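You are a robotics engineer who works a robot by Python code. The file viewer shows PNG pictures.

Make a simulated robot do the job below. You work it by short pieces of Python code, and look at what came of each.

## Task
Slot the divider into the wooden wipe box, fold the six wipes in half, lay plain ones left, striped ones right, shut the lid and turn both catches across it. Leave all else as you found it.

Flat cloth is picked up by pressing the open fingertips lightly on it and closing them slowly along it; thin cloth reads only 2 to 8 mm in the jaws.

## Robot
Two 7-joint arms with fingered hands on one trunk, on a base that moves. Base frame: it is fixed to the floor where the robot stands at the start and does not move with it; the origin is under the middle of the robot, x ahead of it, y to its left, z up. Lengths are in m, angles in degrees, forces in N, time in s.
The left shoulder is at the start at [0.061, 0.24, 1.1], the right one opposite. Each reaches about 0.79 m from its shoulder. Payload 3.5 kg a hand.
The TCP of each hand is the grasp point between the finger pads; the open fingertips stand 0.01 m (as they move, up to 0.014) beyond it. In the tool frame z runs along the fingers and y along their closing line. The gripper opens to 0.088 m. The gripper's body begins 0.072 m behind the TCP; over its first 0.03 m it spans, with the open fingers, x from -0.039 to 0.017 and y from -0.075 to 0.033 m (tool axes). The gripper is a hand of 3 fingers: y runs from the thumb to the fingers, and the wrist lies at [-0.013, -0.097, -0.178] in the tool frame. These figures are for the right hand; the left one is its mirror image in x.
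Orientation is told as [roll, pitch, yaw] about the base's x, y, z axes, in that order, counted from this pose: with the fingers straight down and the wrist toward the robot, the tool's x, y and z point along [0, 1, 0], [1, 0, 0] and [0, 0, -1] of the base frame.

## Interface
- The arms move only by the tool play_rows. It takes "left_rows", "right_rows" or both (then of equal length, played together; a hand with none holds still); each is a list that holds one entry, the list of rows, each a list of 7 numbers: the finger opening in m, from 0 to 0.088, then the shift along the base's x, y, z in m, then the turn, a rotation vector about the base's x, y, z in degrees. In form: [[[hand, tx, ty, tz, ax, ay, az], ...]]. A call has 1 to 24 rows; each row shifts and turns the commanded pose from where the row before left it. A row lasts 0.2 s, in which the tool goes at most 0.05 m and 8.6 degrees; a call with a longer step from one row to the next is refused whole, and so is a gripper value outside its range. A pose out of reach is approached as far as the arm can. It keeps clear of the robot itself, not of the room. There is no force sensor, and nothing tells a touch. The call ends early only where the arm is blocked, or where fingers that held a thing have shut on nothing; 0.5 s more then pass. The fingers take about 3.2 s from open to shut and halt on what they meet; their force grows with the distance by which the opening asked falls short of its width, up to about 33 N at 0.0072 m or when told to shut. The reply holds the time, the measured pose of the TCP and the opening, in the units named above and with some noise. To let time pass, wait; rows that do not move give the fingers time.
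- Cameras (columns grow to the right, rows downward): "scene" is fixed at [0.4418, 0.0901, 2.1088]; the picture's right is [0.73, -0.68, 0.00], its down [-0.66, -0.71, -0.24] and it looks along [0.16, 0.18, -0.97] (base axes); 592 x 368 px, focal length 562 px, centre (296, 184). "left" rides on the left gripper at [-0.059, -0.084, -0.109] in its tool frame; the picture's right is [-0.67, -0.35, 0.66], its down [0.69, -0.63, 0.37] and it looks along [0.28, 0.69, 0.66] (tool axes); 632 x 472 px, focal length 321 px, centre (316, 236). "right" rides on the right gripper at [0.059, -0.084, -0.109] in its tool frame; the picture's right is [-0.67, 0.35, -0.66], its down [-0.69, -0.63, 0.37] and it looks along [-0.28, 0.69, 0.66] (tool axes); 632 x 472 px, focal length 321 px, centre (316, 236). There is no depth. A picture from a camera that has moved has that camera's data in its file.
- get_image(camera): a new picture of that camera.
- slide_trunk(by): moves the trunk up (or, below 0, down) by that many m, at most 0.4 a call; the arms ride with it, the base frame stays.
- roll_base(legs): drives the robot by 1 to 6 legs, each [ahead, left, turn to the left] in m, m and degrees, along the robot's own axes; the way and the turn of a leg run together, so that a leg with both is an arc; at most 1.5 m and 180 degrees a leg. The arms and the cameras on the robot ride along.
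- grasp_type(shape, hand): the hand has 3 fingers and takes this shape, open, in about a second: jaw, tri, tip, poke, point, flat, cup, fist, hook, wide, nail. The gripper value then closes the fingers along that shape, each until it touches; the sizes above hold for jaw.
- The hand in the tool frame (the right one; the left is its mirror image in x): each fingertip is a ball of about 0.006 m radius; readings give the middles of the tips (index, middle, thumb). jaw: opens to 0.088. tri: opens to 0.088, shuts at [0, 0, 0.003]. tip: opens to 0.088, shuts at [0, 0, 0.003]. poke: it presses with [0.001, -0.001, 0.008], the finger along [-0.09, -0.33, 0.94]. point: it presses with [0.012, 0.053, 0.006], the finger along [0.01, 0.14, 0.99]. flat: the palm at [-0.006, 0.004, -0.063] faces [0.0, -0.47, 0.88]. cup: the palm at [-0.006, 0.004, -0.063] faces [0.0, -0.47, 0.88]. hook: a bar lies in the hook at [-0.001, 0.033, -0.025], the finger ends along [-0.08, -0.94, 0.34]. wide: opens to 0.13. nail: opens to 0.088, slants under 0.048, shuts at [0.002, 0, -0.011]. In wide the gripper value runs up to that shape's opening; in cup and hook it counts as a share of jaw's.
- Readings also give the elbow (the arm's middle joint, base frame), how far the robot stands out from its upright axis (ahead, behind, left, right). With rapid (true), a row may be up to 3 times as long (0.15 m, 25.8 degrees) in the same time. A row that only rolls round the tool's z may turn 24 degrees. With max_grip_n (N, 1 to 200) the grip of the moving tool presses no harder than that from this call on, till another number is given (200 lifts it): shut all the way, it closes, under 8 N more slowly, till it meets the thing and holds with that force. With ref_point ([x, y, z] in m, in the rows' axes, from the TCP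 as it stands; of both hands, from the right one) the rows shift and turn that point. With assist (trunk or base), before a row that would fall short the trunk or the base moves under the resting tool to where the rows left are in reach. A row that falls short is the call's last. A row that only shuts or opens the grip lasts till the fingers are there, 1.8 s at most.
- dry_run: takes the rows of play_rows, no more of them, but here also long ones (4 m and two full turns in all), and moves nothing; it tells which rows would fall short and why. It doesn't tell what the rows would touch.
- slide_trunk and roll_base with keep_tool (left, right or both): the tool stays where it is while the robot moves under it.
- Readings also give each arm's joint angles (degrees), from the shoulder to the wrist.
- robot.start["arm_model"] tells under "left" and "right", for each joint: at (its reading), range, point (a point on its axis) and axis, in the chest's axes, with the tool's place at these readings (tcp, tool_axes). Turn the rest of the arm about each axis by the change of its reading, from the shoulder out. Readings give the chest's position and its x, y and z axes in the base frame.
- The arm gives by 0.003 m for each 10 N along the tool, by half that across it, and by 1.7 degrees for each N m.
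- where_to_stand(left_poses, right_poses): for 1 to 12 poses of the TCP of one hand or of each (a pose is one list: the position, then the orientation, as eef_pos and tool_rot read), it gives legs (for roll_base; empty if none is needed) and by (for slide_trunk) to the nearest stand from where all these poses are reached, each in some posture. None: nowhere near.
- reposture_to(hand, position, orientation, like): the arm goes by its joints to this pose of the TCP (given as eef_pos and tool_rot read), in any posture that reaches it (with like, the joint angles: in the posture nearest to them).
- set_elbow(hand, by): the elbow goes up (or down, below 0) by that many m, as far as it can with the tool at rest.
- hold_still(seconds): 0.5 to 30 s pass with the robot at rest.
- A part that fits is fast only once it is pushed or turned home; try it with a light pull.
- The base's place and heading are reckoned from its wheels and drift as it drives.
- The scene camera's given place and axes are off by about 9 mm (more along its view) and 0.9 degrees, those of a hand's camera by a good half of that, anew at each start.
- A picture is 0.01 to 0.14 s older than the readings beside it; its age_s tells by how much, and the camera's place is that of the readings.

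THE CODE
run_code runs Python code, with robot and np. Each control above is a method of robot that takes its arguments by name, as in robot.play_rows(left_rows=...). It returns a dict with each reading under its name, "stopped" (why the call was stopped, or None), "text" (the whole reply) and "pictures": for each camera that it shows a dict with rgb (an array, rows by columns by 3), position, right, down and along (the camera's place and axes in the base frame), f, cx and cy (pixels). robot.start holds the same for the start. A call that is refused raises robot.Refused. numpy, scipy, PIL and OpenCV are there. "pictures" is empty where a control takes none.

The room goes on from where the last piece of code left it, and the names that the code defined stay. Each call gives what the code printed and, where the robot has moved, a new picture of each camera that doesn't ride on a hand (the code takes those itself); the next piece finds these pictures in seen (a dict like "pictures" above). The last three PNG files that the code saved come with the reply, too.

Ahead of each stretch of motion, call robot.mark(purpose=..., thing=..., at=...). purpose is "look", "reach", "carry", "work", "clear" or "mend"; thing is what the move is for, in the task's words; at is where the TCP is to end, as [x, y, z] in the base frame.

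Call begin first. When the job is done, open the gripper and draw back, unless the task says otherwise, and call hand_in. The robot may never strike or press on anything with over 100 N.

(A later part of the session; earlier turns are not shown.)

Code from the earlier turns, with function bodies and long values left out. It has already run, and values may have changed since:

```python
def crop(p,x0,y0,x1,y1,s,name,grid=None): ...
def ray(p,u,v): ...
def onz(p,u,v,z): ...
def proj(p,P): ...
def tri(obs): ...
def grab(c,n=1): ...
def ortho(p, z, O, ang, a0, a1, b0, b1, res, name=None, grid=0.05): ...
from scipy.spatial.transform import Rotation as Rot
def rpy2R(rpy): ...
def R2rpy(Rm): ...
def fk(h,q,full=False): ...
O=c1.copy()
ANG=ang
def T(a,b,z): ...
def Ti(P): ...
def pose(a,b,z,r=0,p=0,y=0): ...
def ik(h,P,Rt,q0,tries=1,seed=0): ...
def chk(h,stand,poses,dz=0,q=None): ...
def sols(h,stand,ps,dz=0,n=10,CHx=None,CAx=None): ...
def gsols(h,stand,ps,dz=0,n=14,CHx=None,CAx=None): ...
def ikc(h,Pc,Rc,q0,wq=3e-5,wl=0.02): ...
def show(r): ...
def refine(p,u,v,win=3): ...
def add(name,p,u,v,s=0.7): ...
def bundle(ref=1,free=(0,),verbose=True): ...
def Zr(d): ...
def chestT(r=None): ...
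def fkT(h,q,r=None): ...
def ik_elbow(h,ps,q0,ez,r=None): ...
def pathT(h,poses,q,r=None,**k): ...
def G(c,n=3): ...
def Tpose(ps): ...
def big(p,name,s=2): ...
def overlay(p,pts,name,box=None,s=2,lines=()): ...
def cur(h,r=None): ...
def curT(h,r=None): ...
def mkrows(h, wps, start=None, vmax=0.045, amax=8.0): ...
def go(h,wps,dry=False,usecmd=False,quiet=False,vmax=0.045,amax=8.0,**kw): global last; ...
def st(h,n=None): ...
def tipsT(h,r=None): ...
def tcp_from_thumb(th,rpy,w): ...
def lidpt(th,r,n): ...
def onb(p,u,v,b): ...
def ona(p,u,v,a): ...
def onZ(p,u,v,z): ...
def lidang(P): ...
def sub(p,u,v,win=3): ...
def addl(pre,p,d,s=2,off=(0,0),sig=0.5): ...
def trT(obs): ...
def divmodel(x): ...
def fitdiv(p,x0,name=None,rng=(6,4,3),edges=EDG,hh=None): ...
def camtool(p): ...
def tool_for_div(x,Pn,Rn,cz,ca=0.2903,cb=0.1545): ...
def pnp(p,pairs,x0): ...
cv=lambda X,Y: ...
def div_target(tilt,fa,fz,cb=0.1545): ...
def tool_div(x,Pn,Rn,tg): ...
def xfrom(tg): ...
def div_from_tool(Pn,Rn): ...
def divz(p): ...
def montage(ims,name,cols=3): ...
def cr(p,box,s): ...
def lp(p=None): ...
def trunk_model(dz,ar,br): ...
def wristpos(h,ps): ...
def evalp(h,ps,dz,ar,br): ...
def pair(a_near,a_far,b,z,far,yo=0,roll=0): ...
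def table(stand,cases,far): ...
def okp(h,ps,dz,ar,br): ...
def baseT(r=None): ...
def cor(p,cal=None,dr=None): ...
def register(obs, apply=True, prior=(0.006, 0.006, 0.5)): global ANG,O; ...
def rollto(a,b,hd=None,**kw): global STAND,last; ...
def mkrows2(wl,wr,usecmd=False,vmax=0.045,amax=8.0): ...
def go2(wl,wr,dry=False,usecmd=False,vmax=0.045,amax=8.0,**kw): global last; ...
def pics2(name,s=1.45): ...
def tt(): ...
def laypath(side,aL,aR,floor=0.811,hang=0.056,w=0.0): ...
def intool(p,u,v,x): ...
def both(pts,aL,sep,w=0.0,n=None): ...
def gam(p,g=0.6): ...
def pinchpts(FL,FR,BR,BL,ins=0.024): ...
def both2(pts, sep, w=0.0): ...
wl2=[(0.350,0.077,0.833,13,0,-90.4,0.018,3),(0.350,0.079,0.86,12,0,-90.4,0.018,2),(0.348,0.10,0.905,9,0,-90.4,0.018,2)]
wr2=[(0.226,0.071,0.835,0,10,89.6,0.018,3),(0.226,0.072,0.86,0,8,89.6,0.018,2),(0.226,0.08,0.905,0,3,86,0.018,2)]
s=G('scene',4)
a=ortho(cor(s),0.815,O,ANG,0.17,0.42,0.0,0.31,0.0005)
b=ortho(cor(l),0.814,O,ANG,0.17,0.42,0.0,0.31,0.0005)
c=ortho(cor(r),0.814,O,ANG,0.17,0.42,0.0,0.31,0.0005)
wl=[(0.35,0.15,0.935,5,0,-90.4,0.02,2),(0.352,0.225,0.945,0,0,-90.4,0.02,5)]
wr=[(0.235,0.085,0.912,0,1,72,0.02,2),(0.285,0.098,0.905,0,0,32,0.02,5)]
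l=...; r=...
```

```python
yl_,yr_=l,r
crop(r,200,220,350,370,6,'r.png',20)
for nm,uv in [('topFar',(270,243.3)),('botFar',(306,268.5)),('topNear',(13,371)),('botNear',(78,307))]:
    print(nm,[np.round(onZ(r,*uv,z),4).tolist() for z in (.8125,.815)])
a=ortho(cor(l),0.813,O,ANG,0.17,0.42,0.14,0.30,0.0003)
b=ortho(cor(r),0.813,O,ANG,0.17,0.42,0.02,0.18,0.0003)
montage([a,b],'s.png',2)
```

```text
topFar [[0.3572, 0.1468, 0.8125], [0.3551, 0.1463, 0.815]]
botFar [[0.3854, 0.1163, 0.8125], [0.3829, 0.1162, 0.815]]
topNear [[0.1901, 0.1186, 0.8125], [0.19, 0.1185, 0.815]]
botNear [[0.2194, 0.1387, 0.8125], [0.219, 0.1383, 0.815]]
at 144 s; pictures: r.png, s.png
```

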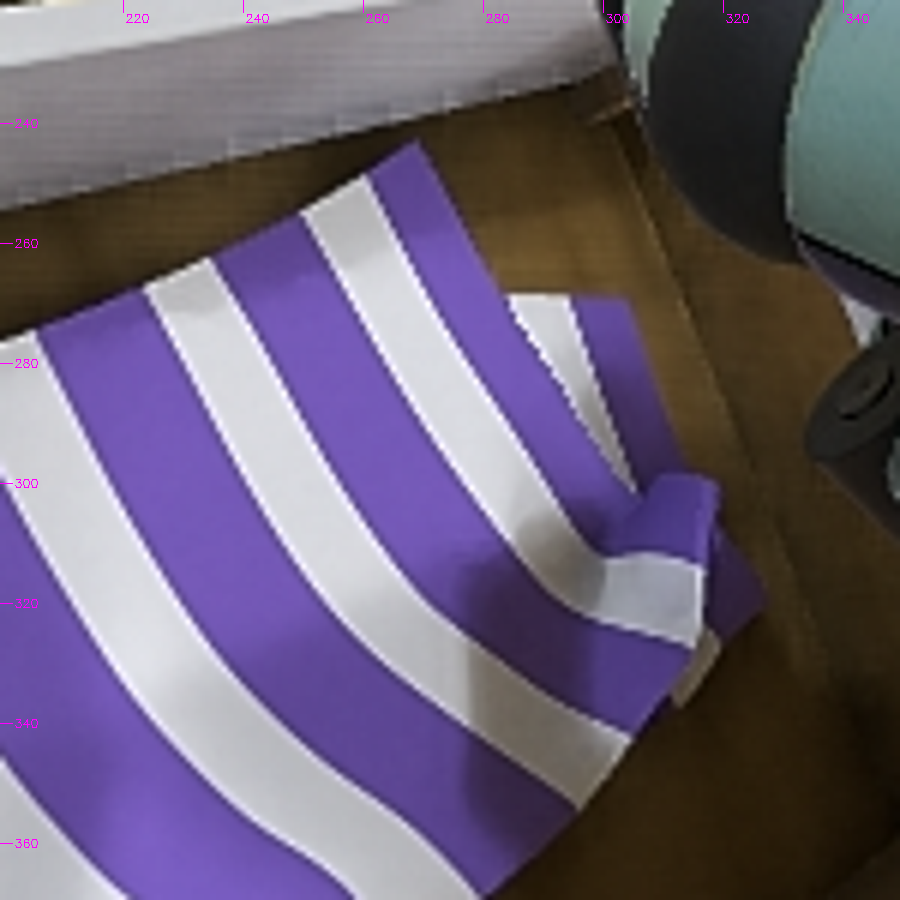

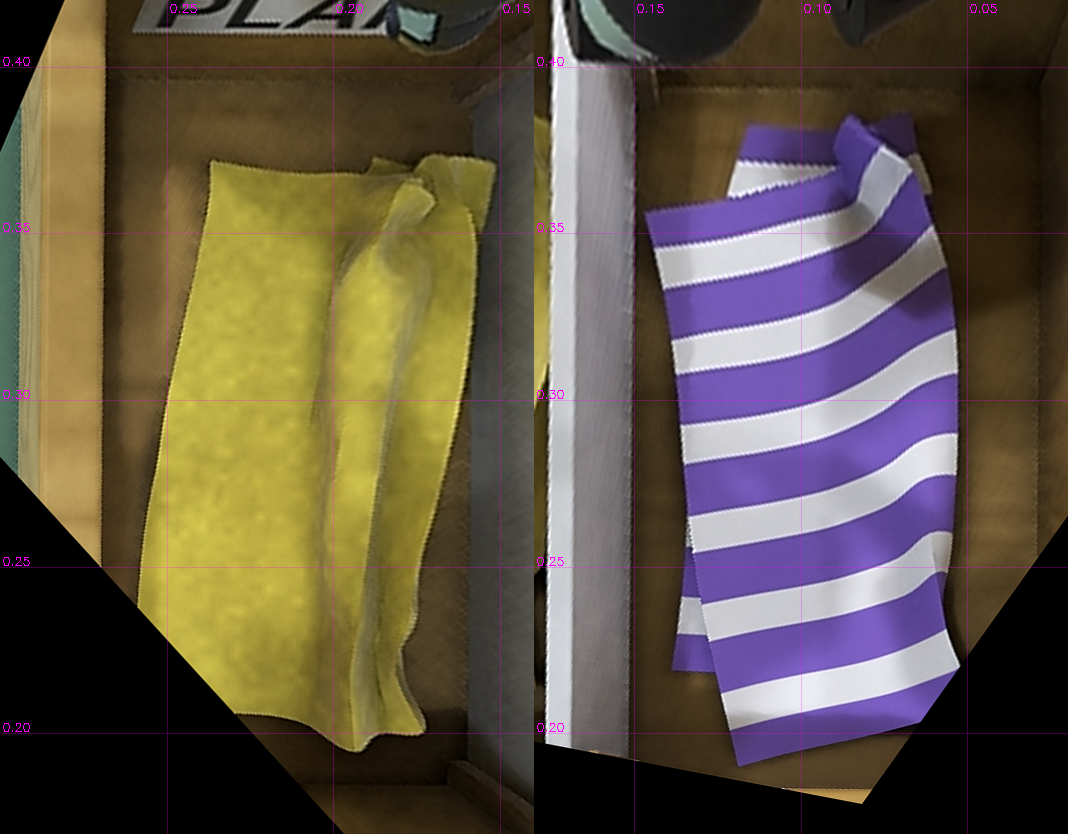

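```python
TIP=np.array([0.0122,0.0546,-0.001])
Rp=Rot.from_euler('x',5,degrees=True).as_matrix()@rpy2R((0,0,32))
op=tuple(R2rpy(Rp))
def tipwp(a,b,z,n=1): return tuple(np.array([a,b,z])-Rp@TIP)+op+(0.0,n)
w=[tipwp(0.345,0.132,0.875,2),tipwp(0.347,0.136,0.835,2),tipwp(0.347,0.1365,0.823,1),tipwp(0.347,0.1365,0.8183,2),tipwp(0.354,0.135,0.8183,2),tipwp(0.361,0.131,0.8183,2)]
print(np.round(w,3))
d=go('right',w,dry=True)
if 'short' not in d['text']:
    go('right',w);tt()
    l,r=pics2('now.png')
```

```text
[[ 0.305  0.093  0.871  4.243 -2.647 31.902  0.     2.   ]
 [ 0.307  0.097  0.831  4.243 -2.647 31.902  0.     2.   ]
 [ 0.307  0.097  0.819  4.243 -2.647 31.902  0.     1.   ]
 [ 0.307  0.097  0.814  4.243 -2.647 31.902  0.     2.   ]
 [ 0.314  0.096  0.814  4.243 -2.647 31.902  0.     2.   ]
 [ 0.321  0.092  0.814  4.243 -2.647 31.902  0.     2.   ]]
11 every row is in reach
right fingertips at the last pose, as now bent (base frame): [[0.936, 0.279, 0.818], [0.917, 0.215, 0.856], [0.917, 0.258, 0.838]]
right rows 11 t 147.1 stop None pose [ 0.3214  0.0919  0.8136  4.3    -2.9    31.7585] w 0.0 q [83.3, 59.1, -88.5, 100.7, 65.4, -39.1, 60.2] elbow [ 0.089 -0.203  1.099] chest z 1.1104
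  tips left [[0.3466, 0.2092, 0.942], [0.3602, 0.2101, 0.9419], [0.3515, 0.2427, 0.9423]]
  tips right [[0.3604, 0.1293, 0.8163], [0.3207, 0.0769, 0.8617], [0.3357, 0.116, 0.8376]]
at 147 s; pictures: scene, now.png
```

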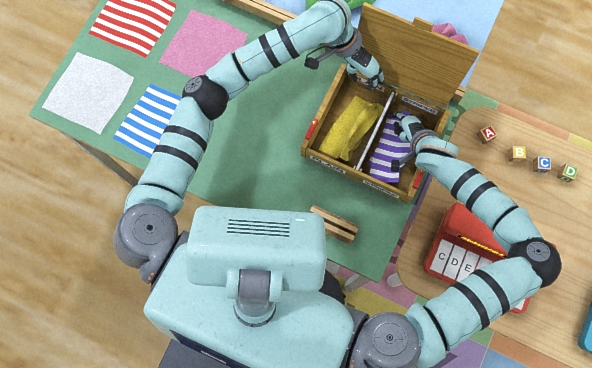

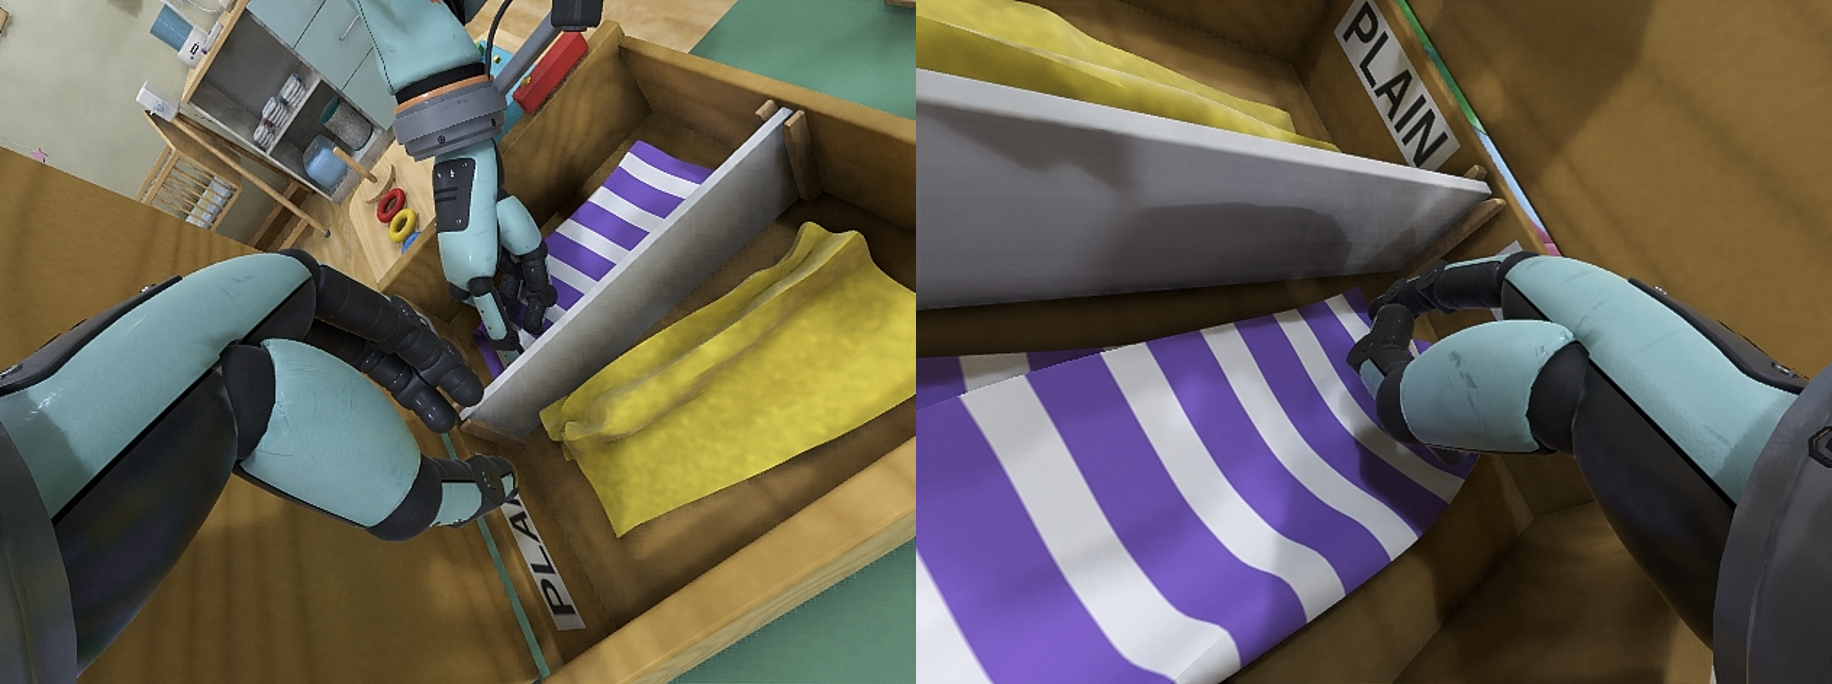

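```python
a=ortho(cor(yr_),0.813,O,ANG,0.17,0.42,0.02,0.18,0.0003)
b=ortho(cor(r),0.813,O,ANG,0.17,0.42,0.02,0.18,0.0003)
s=G('scene',4);c=ortho(cor(s),0.813,O,ANG,0.17,0.42,0.02,0.18,0.0003)
montage([a,b,c],'s.png',3)
crop(r,260,160,400,330,6,'r.png',20)
```

```text
at 147 s; pictures: s.png, r.png
```

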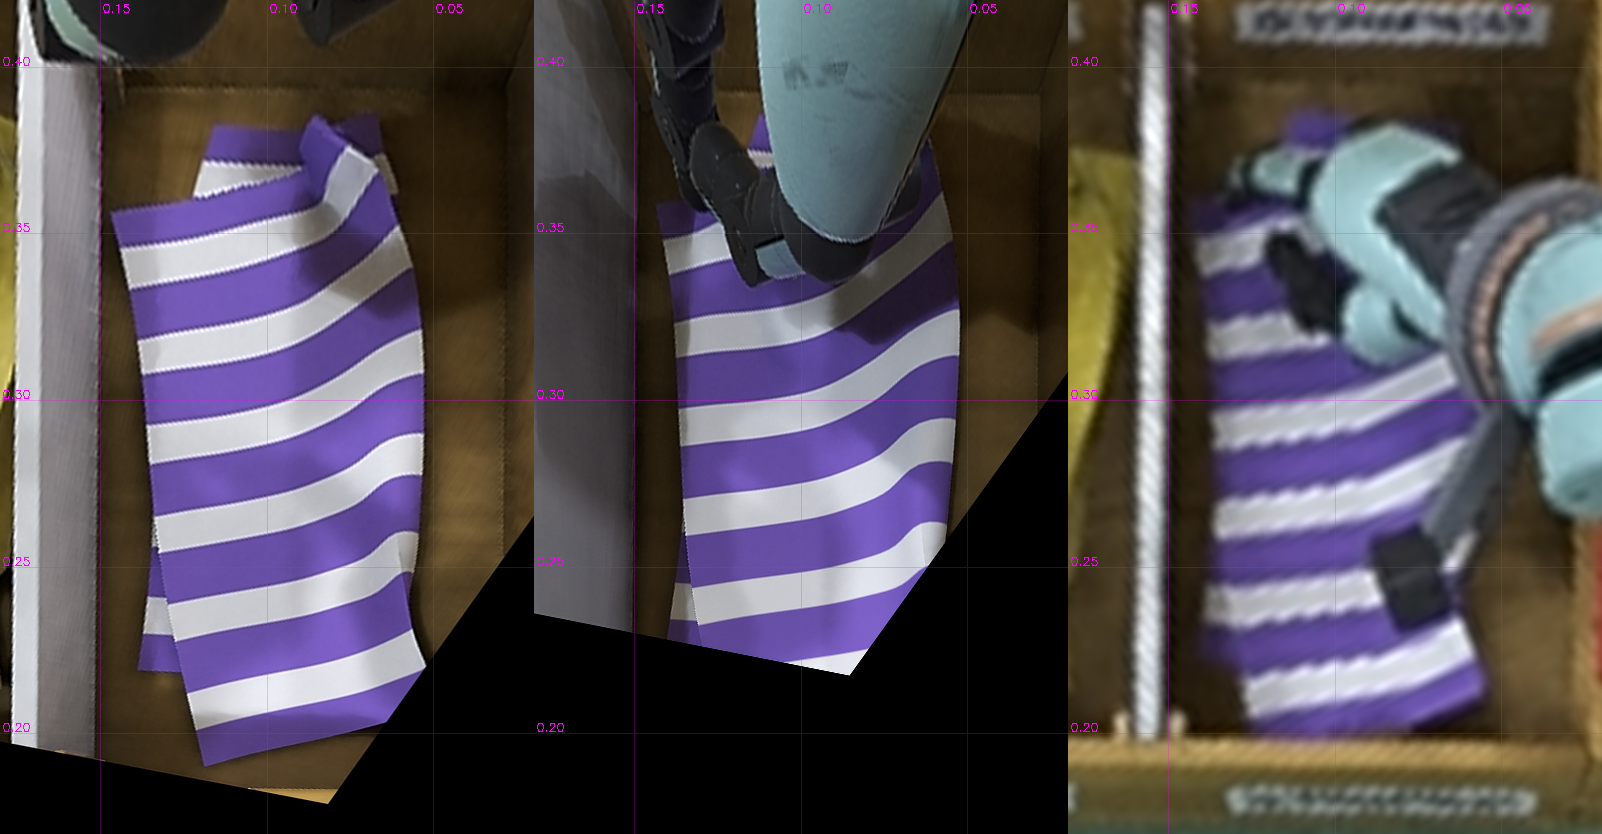

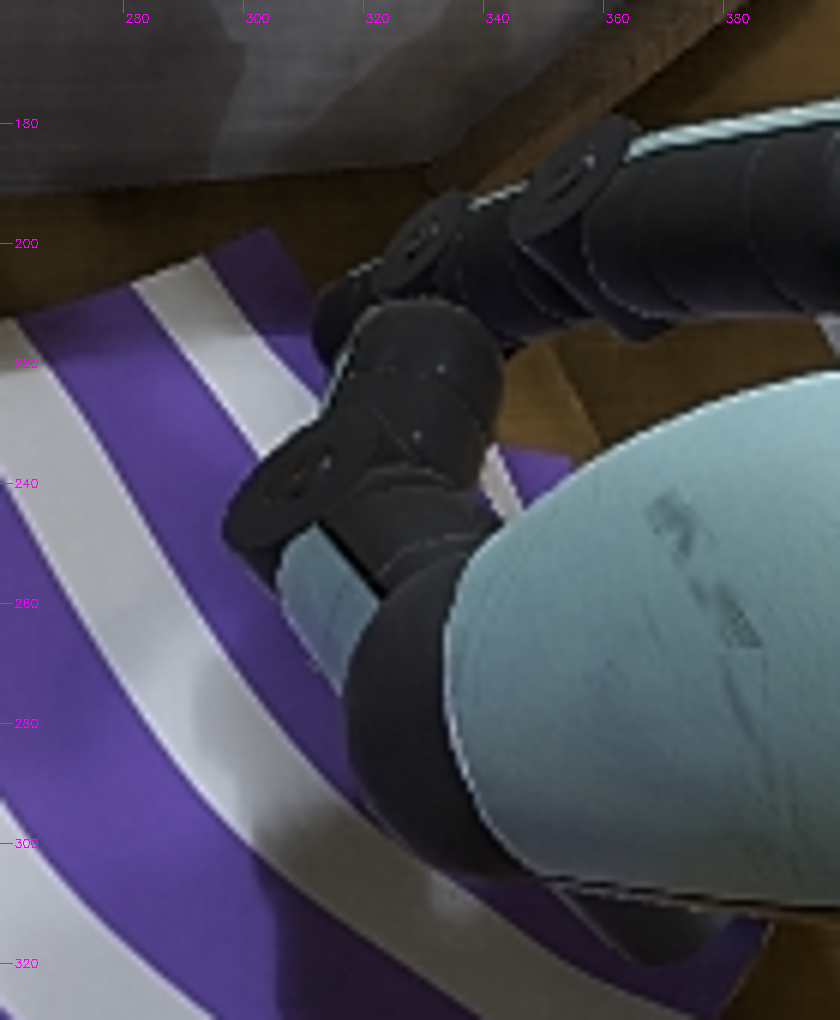

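```python
def gm(p,g=0.7):
    q=dict(p);q['rgb']=(255*(p['rgb']/255.)**g).astype(np.uint8);return q
crop(gm(yl_),350,130,632,390,4.5,'l.png',20)
crop(gm(yr_),0,90,300,250,5,'r.png',20)
```

```text
at 147 s; pictures: l.png, r.png
```

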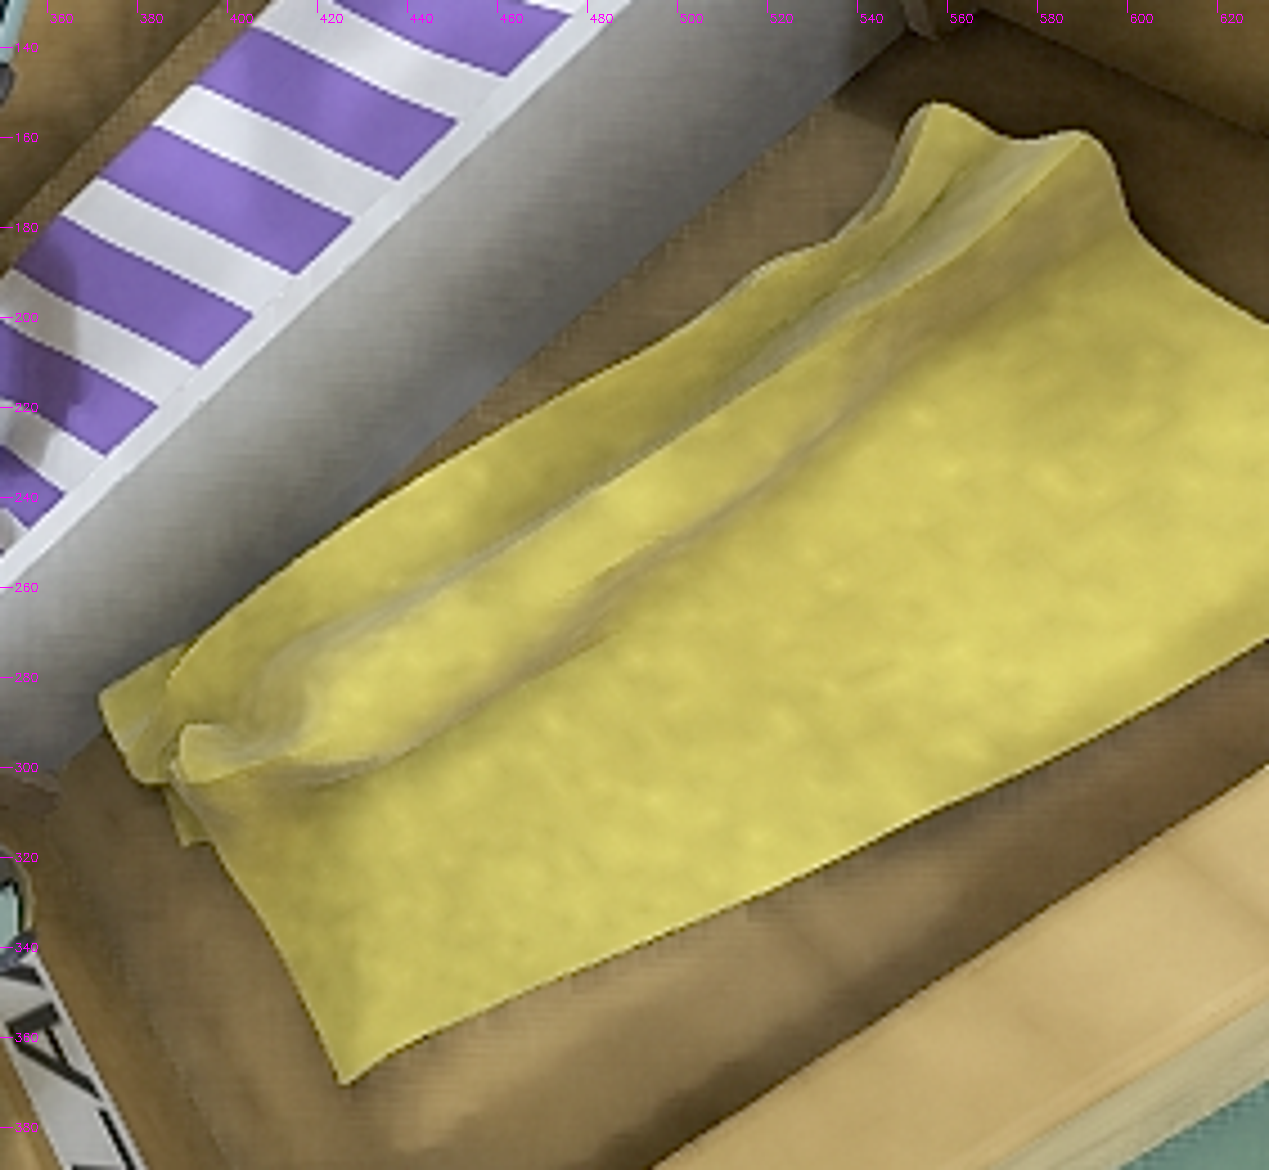

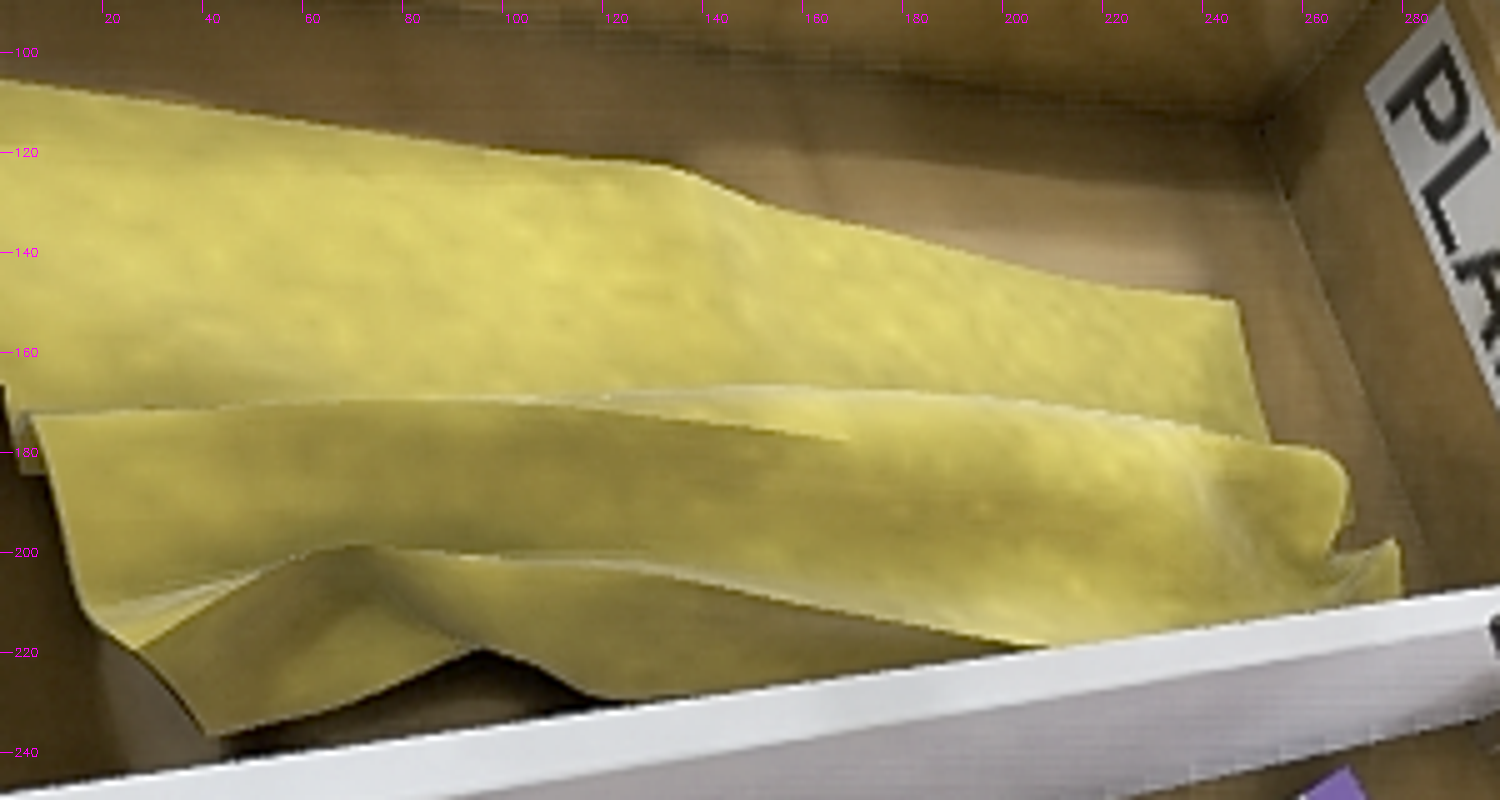

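```python
print('near crest1',trT([(yr_,6,172),(yl_,589,158.5)]))
print('near crest2',trT([(yr_,27,219),(yl_,556,152)]))
print('near valley',trT([(yr_,17,212),(yl_,576,160.5)]))
print('near corner',[np.round(onZ(yr_,41.5,237,z),4).tolist() for z in (.812,.816)])
print('near foot',[np.round(onZ(yl_,602,181,z),4).tolist() for z in (.812,.816)])
print('far top corner',trT([(yr_,246.5,149),(yl_,426,370)]))
print('far crest1',trT([(yr_,266,181),(yl_,391,292)]),trT([(yr_,264,179.5),(yl_,393,303)]))
print('far crest x',trT([(yr_,278.5,197),(yl_,381,303.5)]),trT([(yr_,278.5,197),(yl_,390,317.5)]))
print('far outer',[np.round(onZ(yl_,371.5,284,z),4).tolist() for z in (.812,.82,.83)])
# crest line by epipolar matching
def match(pa,A,pb,B):
    B=np.array(B,float);t=np.linspace(0,len(B)-1,200);Bi=np.c_[np.interp(t,range(len(B)),B[:,0]),np.interp(t,range(len(B)),B[:,1])]
    for a in A:
        res=[trT([(pa,*a),(pb,*b)]) for b in Bi[::2]];k=np.argmin([e[1].sum() for e in res]);print(a,np.round(res[k][0],4),res[k][1])
print('crest1');match(yr_,[(40,171),(80,169),(120,168),(160,166.5),(200,168.5),(235,175)],yl_,[(589,159),(565,183),(540,199),(510,222),(480,243),(450,265),(425,285),(410,296),(393,303)])
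print('crest2');match(yr_,[(45,208),(70,198.5),(100,201),(130,202),(170,210),(200,218)],yl_,[(556,152),(548,168),(535,183),(520,188),(500,202),(470,219),(440,235),(410,256),(392,273),(386,285)])
```

```text
near crest1 (array([0.2043, 0.204 , 0.8385]), array([1.2, 0.9]))
near crest2 (array([0.2073, 0.1827, 0.8321]), array([0.3, 0.2]))
near valley (array([0.2044, 0.1912, 0.8234]), array([3.7, 2.7]))
near corner [[0.2135, 0.1802, 0.812], [0.2129, 0.1787, 0.816]]
near foot [[0.2027, 0.2082, 0.812], [0.2042, 0.2098, 0.816]]
far top corner (array([0.3708, 0.2365, 0.8147]), array([0., 0.]))
far crest1 (array([0.3503, 0.1888, 0.8448]), array([1.1, 1.2])) (array([0.3554, 0.1933, 0.8383]), array([1.4, 1.5]))
far crest x (array([0.3683, 0.1808, 0.8303]), array([1.4, 1.5])) (array([0.3751, 0.1865, 0.8192]), array([5.5, 6. ]))
far outer [[0.3711, 0.15, 0.812], [0.3685, 0.1552, 0.82], [0.3653, 0.1618, 0.83]]
crest1
(40, 171) [0.2163 0.2049 0.8377] [0.1 0.1]
(80, 169) [0.2326 0.2049 0.8391] [0.1 0.1]
(120, 168) [0.2512 0.2042 0.8408] [0. 0.]
(160, 166.5) [0.2725 0.2037 0.8431] [0.4 0.4]
(200, 168.5) [0.2982 0.2017 0.8434] [0.4 0.4]
(235, 175) [0.3278 0.1983 0.8388] [0.1 0.1]
crest2
(45, 208) [0.2148 0.1868 0.8337] [0.3 0.2]
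(70, 198.5) [0.2255 0.1903 0.8349] [0.3 0.2]
(100, 201) [0.238  0.1876 0.8352] [0. 0.]
(130, 202) [0.252  0.1855 0.8355] [0.6 0.5]
(170, 210) [0.274  0.1787 0.8332] [0.4 0.3]
(200, 218) [0.2939 0.1715 0.8302] [0.7 0.7]
at 147 s; pictures: none, as the robot has not moved
```

```python
robot.mark(purpose='clear',thing='purple striped wipe',at=list(T(0.24,0.13,0.925)))
go('right',[tipwp(0.361,0.130,0.835,1),tipwp(0.35,0.128,0.885,2),(0.245,0.125,0.925,0,0,68,0.0,5)],usecmd=True)
last=robot.grasp_type(shape='jaw',hand='right')
robot.mark(purpose='mend',thing='yellow plain wipe',at=list(T(0.228,0.205,0.832)))
wl=[(0.350,0.21,0.92,0,-2,-90.4,0.02,4),(0.349,0.195,0.875,0,-4,-92,0.02,6)]
wr=[(0.230,0.195,0.915,0,0,89.6,0.04,4),(0.228,0.205,0.870,0,0,89.6,0.013,6)]
go2(wl,wr);tt()
l,r=pics2('now.png')
```

```text
right rows 8 t 149.2 stop None pose [ 0.2455  0.125   0.9255  0.     -0.1    68.1585] w 0.0 q [97.0, 66.4, -86.0, 112.2, 109.3, -46.2, 9.2] elbow [ 0.078 -0.213  1.169] chest z 1.11
left rows 10 t 152.5 stop None pose [  0.3498   0.195    0.8743  -0.2     -3.7    -91.9415] w 0.0205 q [78.2, 21.2, -42.5, 55.1, 115.8, -88.7, -29.3] elbow [0.125 0.461 1.021] chest z 1.1093
right rows 10 t 152.5 stop None pose [ 0.2275  0.2054  0.8695  0.1    -0.1    89.3585] w 0.013 q [91.2, 49.1, -83.6, 101.2, 116.2, -49.0, -12.5] elbow [ 0.122 -0.147  1.116] chest z 1.1093
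  tips left [[0.3445, 0.1789, 0.8722], [0.3581, 0.1794, 0.872], [0.3503, 0.2123, 0.8703]]
  tips right [[0.2224, 0.2162, 0.8659], [0.236, 0.2163, 0.8659], [0.2276, 0.1942, 0.8674]]
at 153 s; pictures: scene, now.png
```

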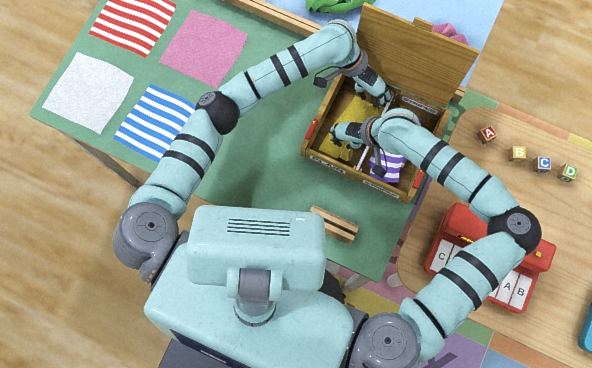

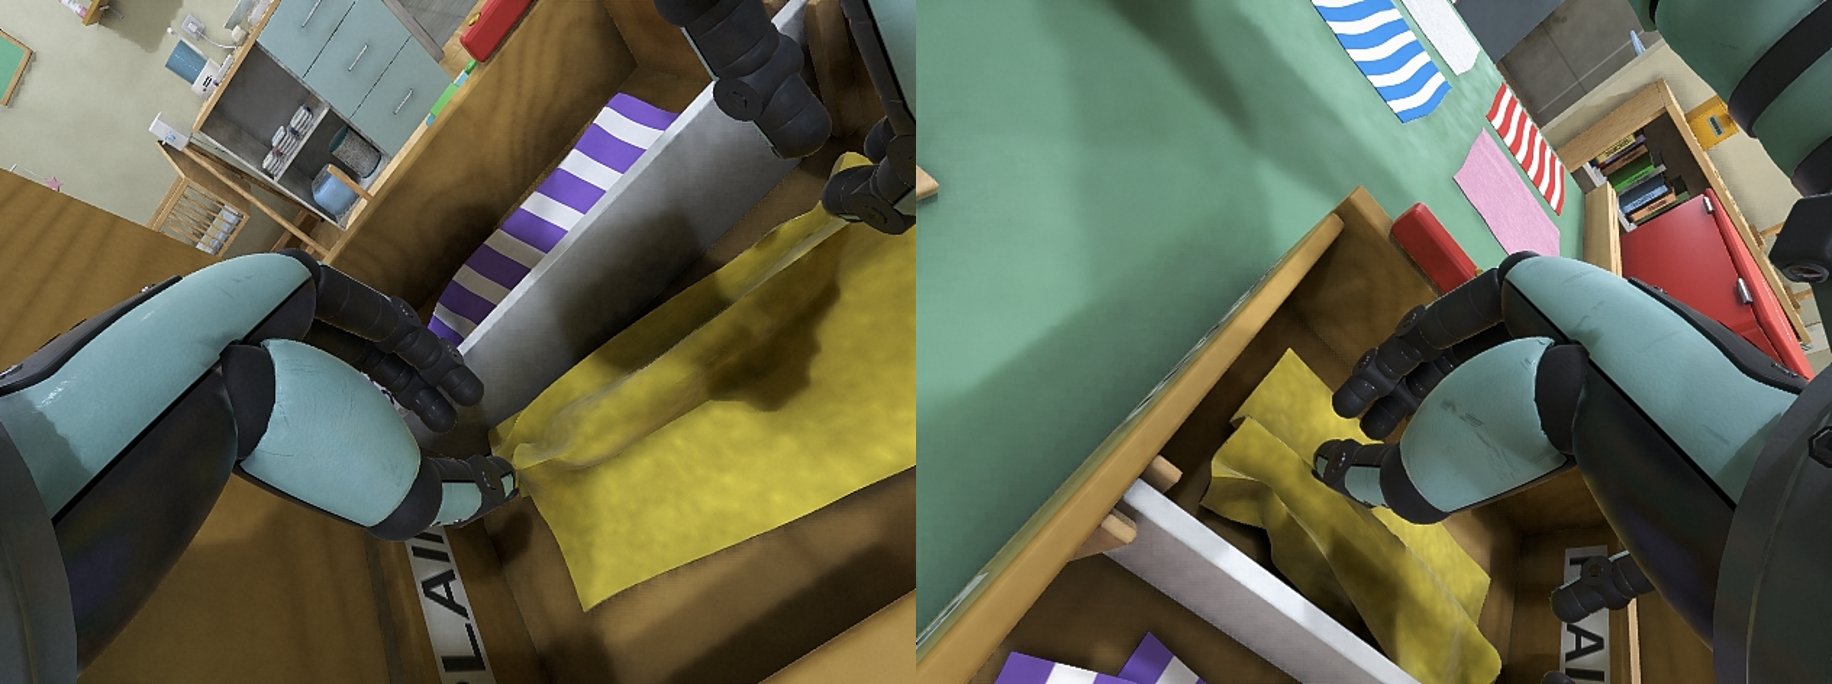

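```python
l=G('left',4);r=G('right',4)
crop(gm(r,0.55),180,225,420,472,4.5,'r.png',20)
crop(gm(l,0.6),310,230,470,430,5.5,'l.png',20)
```

```text
at 153 s; pictures: r.png, l.png
```

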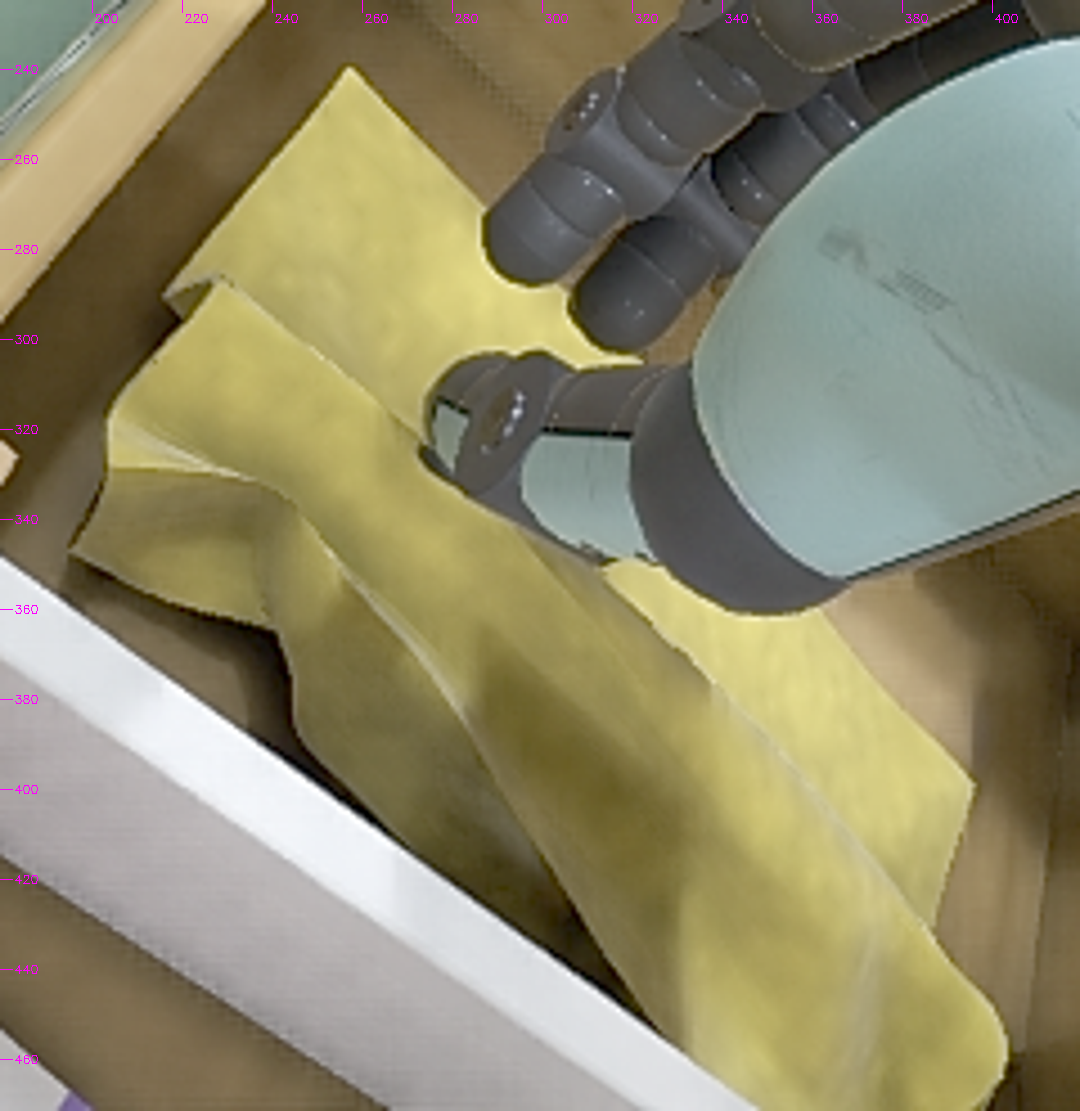

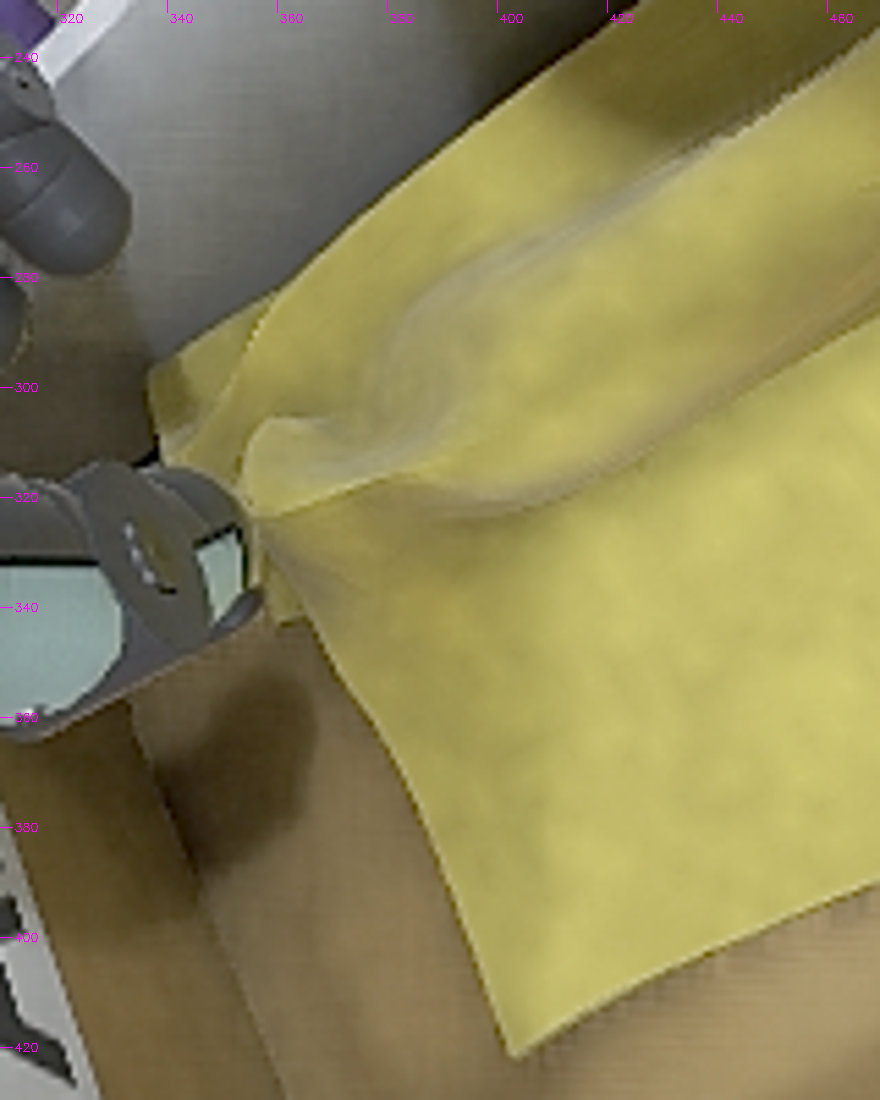

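```python
P=[onZ(r,257,239,.813)]
for a,b in [((215.5,290.5),(3.5,184)),((229,286.5),(6,172)),((203.5,316),(16,210)),((203,328),(27,219)),((195,347.5),(41.5,237))]:
    X,e=trT([(r,*a),(yr_,*b)]);print(np.round(X,4),e);P.append(X)
P=np.array(P);print(P[0],np.round(np.linalg.norm(np.diff(P,axis=0),axis=1),4))
print('crest1 near',trT([(r,229,286.5),(yl_,589,158.5)]),'crest2',trT([(r,203,328),(yl_,556,152)]))
print('far corner',trT([(r,395.5,399),(l,403,421.5)]))
print('far crest a',trT([(l,356.5,323.5),(yl_,392.5,303.5)]),trT([(l,356.5,323.5),(r,401,452)]))
print('far crest b',trT([(l,358,305.5),(yl_,391,291)]),trT([(l,358,305.5),(r,402,462)]))
print('far foot',trT([(l,366,343),(yl_,397,317)]))
print('far outer',trT([(l,336.5,297),(yl_,371.5,284)]))
print('far small corner',trT([(l,360,343.5),(yl_,390,317.5)]))
print('crest1');match(r,[(250,302),(270,319),(340,382),(360,403),(387,432)],l,[(356.5,323.5),(385,314),(420,288),(450,250),(480,228),(520,196),(560,160)])
```

```text
[0.2046 0.21   0.8155] [0.1 0.2]
[0.204  0.2043 0.8381] [0.1 0.2]
[0.205 0.19  0.826] [0.8 0.9]
[0.2077 0.184  0.8284] [0.6 0.5]
[0.2126 0.1779 0.8179] [0.1 0.1]
[0.2075 0.2597 0.813 ] [0.0498 0.0233 0.0188 0.007  0.013 ]
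crest1 near (array([0.2043, 0.2039, 0.8383]), array([0.7, 0.9])) crest2 (array([0.207 , 0.1824, 0.8315]), array([0.4, 0.3]))
far corner (array([0.3715, 0.2362, 0.8127]), array([0.1, 0.1]))
far crest a (array([0.3572, 0.1925, 0.8379]), array([0.5, 0.4])) (array([0.3569, 0.1929, 0.8368]), array([2. , 2.1]))
far crest b (array([0.3549, 0.1785, 0.8292]), array([0., 0.])) (array([0.3507, 0.1866, 0.8413]), array([1.4, 1.5]))
far foot (array([0.3655, 0.1946, 0.8205]), array([0.7, 0.5]))
far outer (array([0.3675, 0.1576, 0.8234]), array([0.2, 0.1]))
far small corner (array([0.3746, 0.1852, 0.8088]), array([0.7, 0.5]))
crest1
(250, 302) [0.2276 0.2028 0.8335] [17.7 28.2]
(270, 319) [0.2351 0.2029 0.8386] [6.1 9.7]
(340, 382) [0.2882 0.2007 0.8417] [0. 0.]
(360, 403) [0.3102 0.2005 0.8382] [0.4 0.4]
(387, 432) [0.341  0.1984 0.8355] [0.3 0.3]
at 153 s; pictures: none, as the robot has not moved
```

```python
wl=[(0.346,0.193,0.848,0,-5,-92,0.024,2),(0.345,0.192,0.831,0,-5,-92,0.024,2),(0.345,0.198,0.832,0,-2,-92,0.013,2)]
wr=[(0.228,0.205,0.848,0,0,89.6,0.013,2),(0.228,0.205,0.832,0,0,89.6,0.013,2),(0.228,0.205,0.832,0,0,89.6,0.013,2)]
go2(wl,wr,usecmd=True,max_grip_n=10);tt()
go2([(0.345,0.201,0.833,0,0,-92,0,4)],[(0.228,0.206,0.832,0,0,89.6,0,4)],usecmd=True,max_grip_n=10);tt()
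l,r=pics2('now.png')
```

```text
left rows 6 t 154.3 stop None pose [  0.3458   0.1979   0.8318  -0.4     -2.2    -92.2415] w 0.014 q [75.2, 19.3, -43.3, 52.7, 112.4, -86.4, -33.2] elbow [0.118 0.456 1.002] chest z 1.1093
right rows 6 t 154.3 stop None pose [ 0.2276  0.2049  0.8319  0.     -0.2    89.3585] w 0.013 q [87.1, 47.0, -84.5, 99.0, 112.2, -46.4, -14.6] elbow [ 0.122 -0.145  1.091] chest z 1.1093
  tips left [[0.3401, 0.1859, 0.8296], [0.3549, 0.1867, 0.8293], [0.3463, 0.2102, 0.8296]]
  tips right [[0.2234, 0.2182, 0.8289], [0.2361, 0.2157, 0.8283], [0.2282, 0.1917, 0.8295]]
left rows 4 t 155.6 stop None pose [  0.3459   0.2006   0.8331  -0.1      0.     -92.2415] w 0.0 q [75.9, 19.4, -44.3, 53.1, 111.6, -87.2, -31.7] elbow [0.119 0.456 1.007] chest z 1.1101
right rows 4 t 155.6 stop None pose [ 0.2278  0.2059  0.8317  0.     -0.1    89.3585] w 0.0 q [87.9, 46.8, -85.8, 98.8, 112.7, -45.3, -15.2] elbow [ 0.123 -0.142  1.096] chest z 1.1101
  tips left [[0.3404, 0.198, 0.8289], [0.3548, 0.1979, 0.8284], [0.3461, 0.2079, 0.8285]]
  tips right [[0.223, 0.21, 0.8282], [0.2373, 0.2085, 0.8266], [0.229, 0.1983, 0.8275]]
at 156 s; pictures: scene, now.png
```

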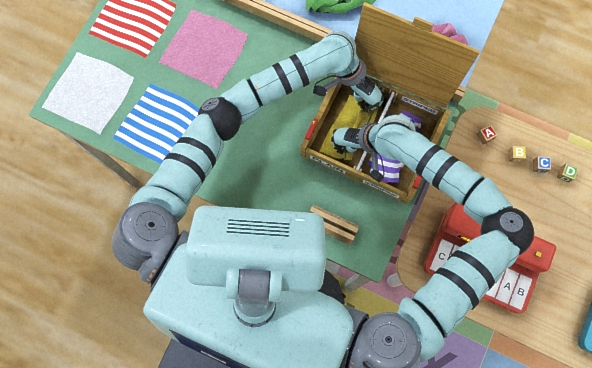

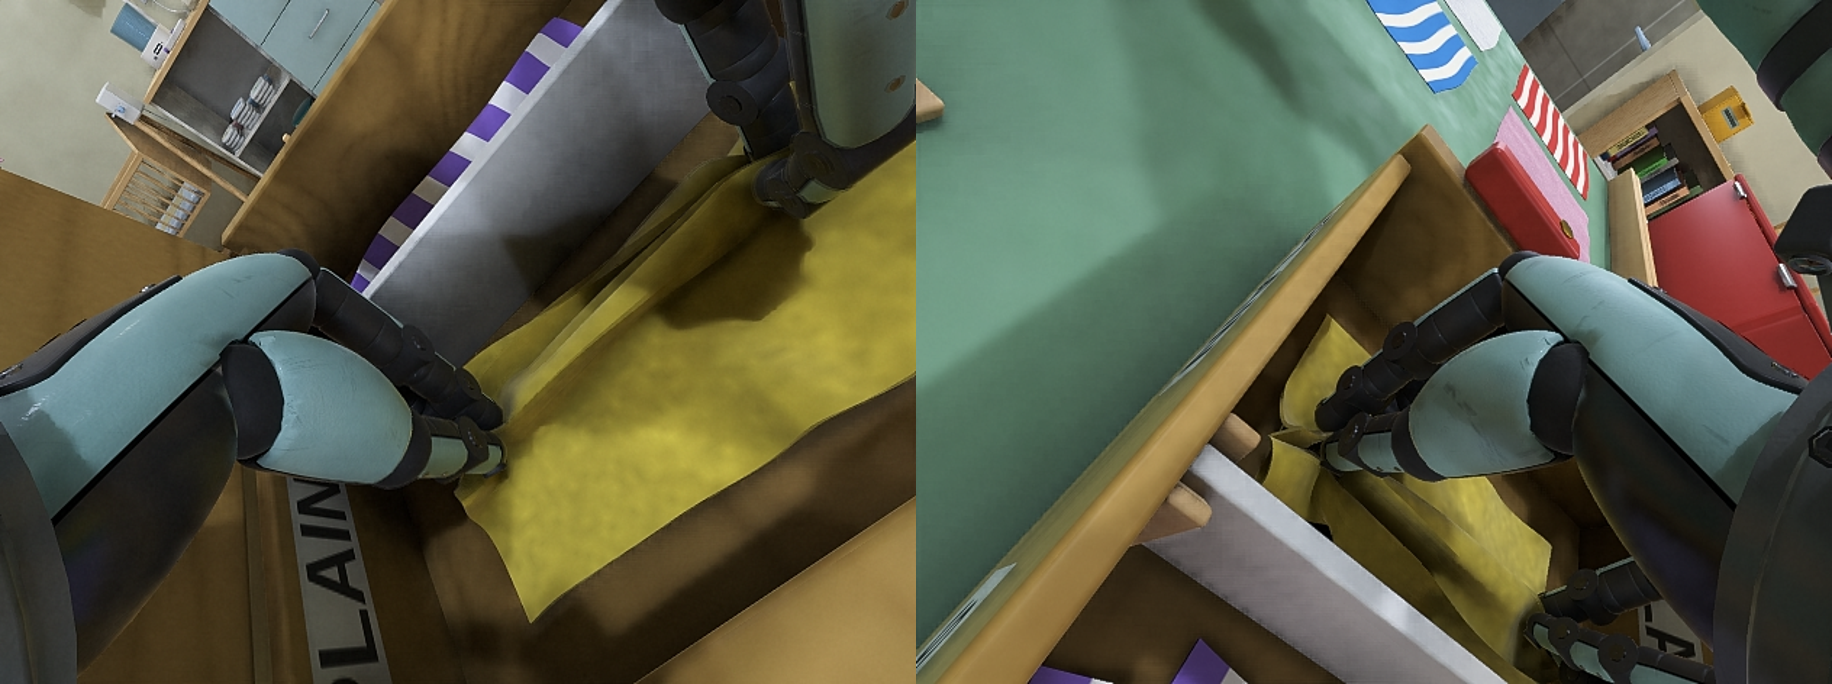

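```python
l=G('left',4);r=G('right',4)
crop(gm(r,0.55),220,200,460,472,4,'r.png',20)
crop(gm(l,0.6),280,70,600,440,3,'l.png',20)
```

```text
at 156 s; pictures: r.png, l.png
```

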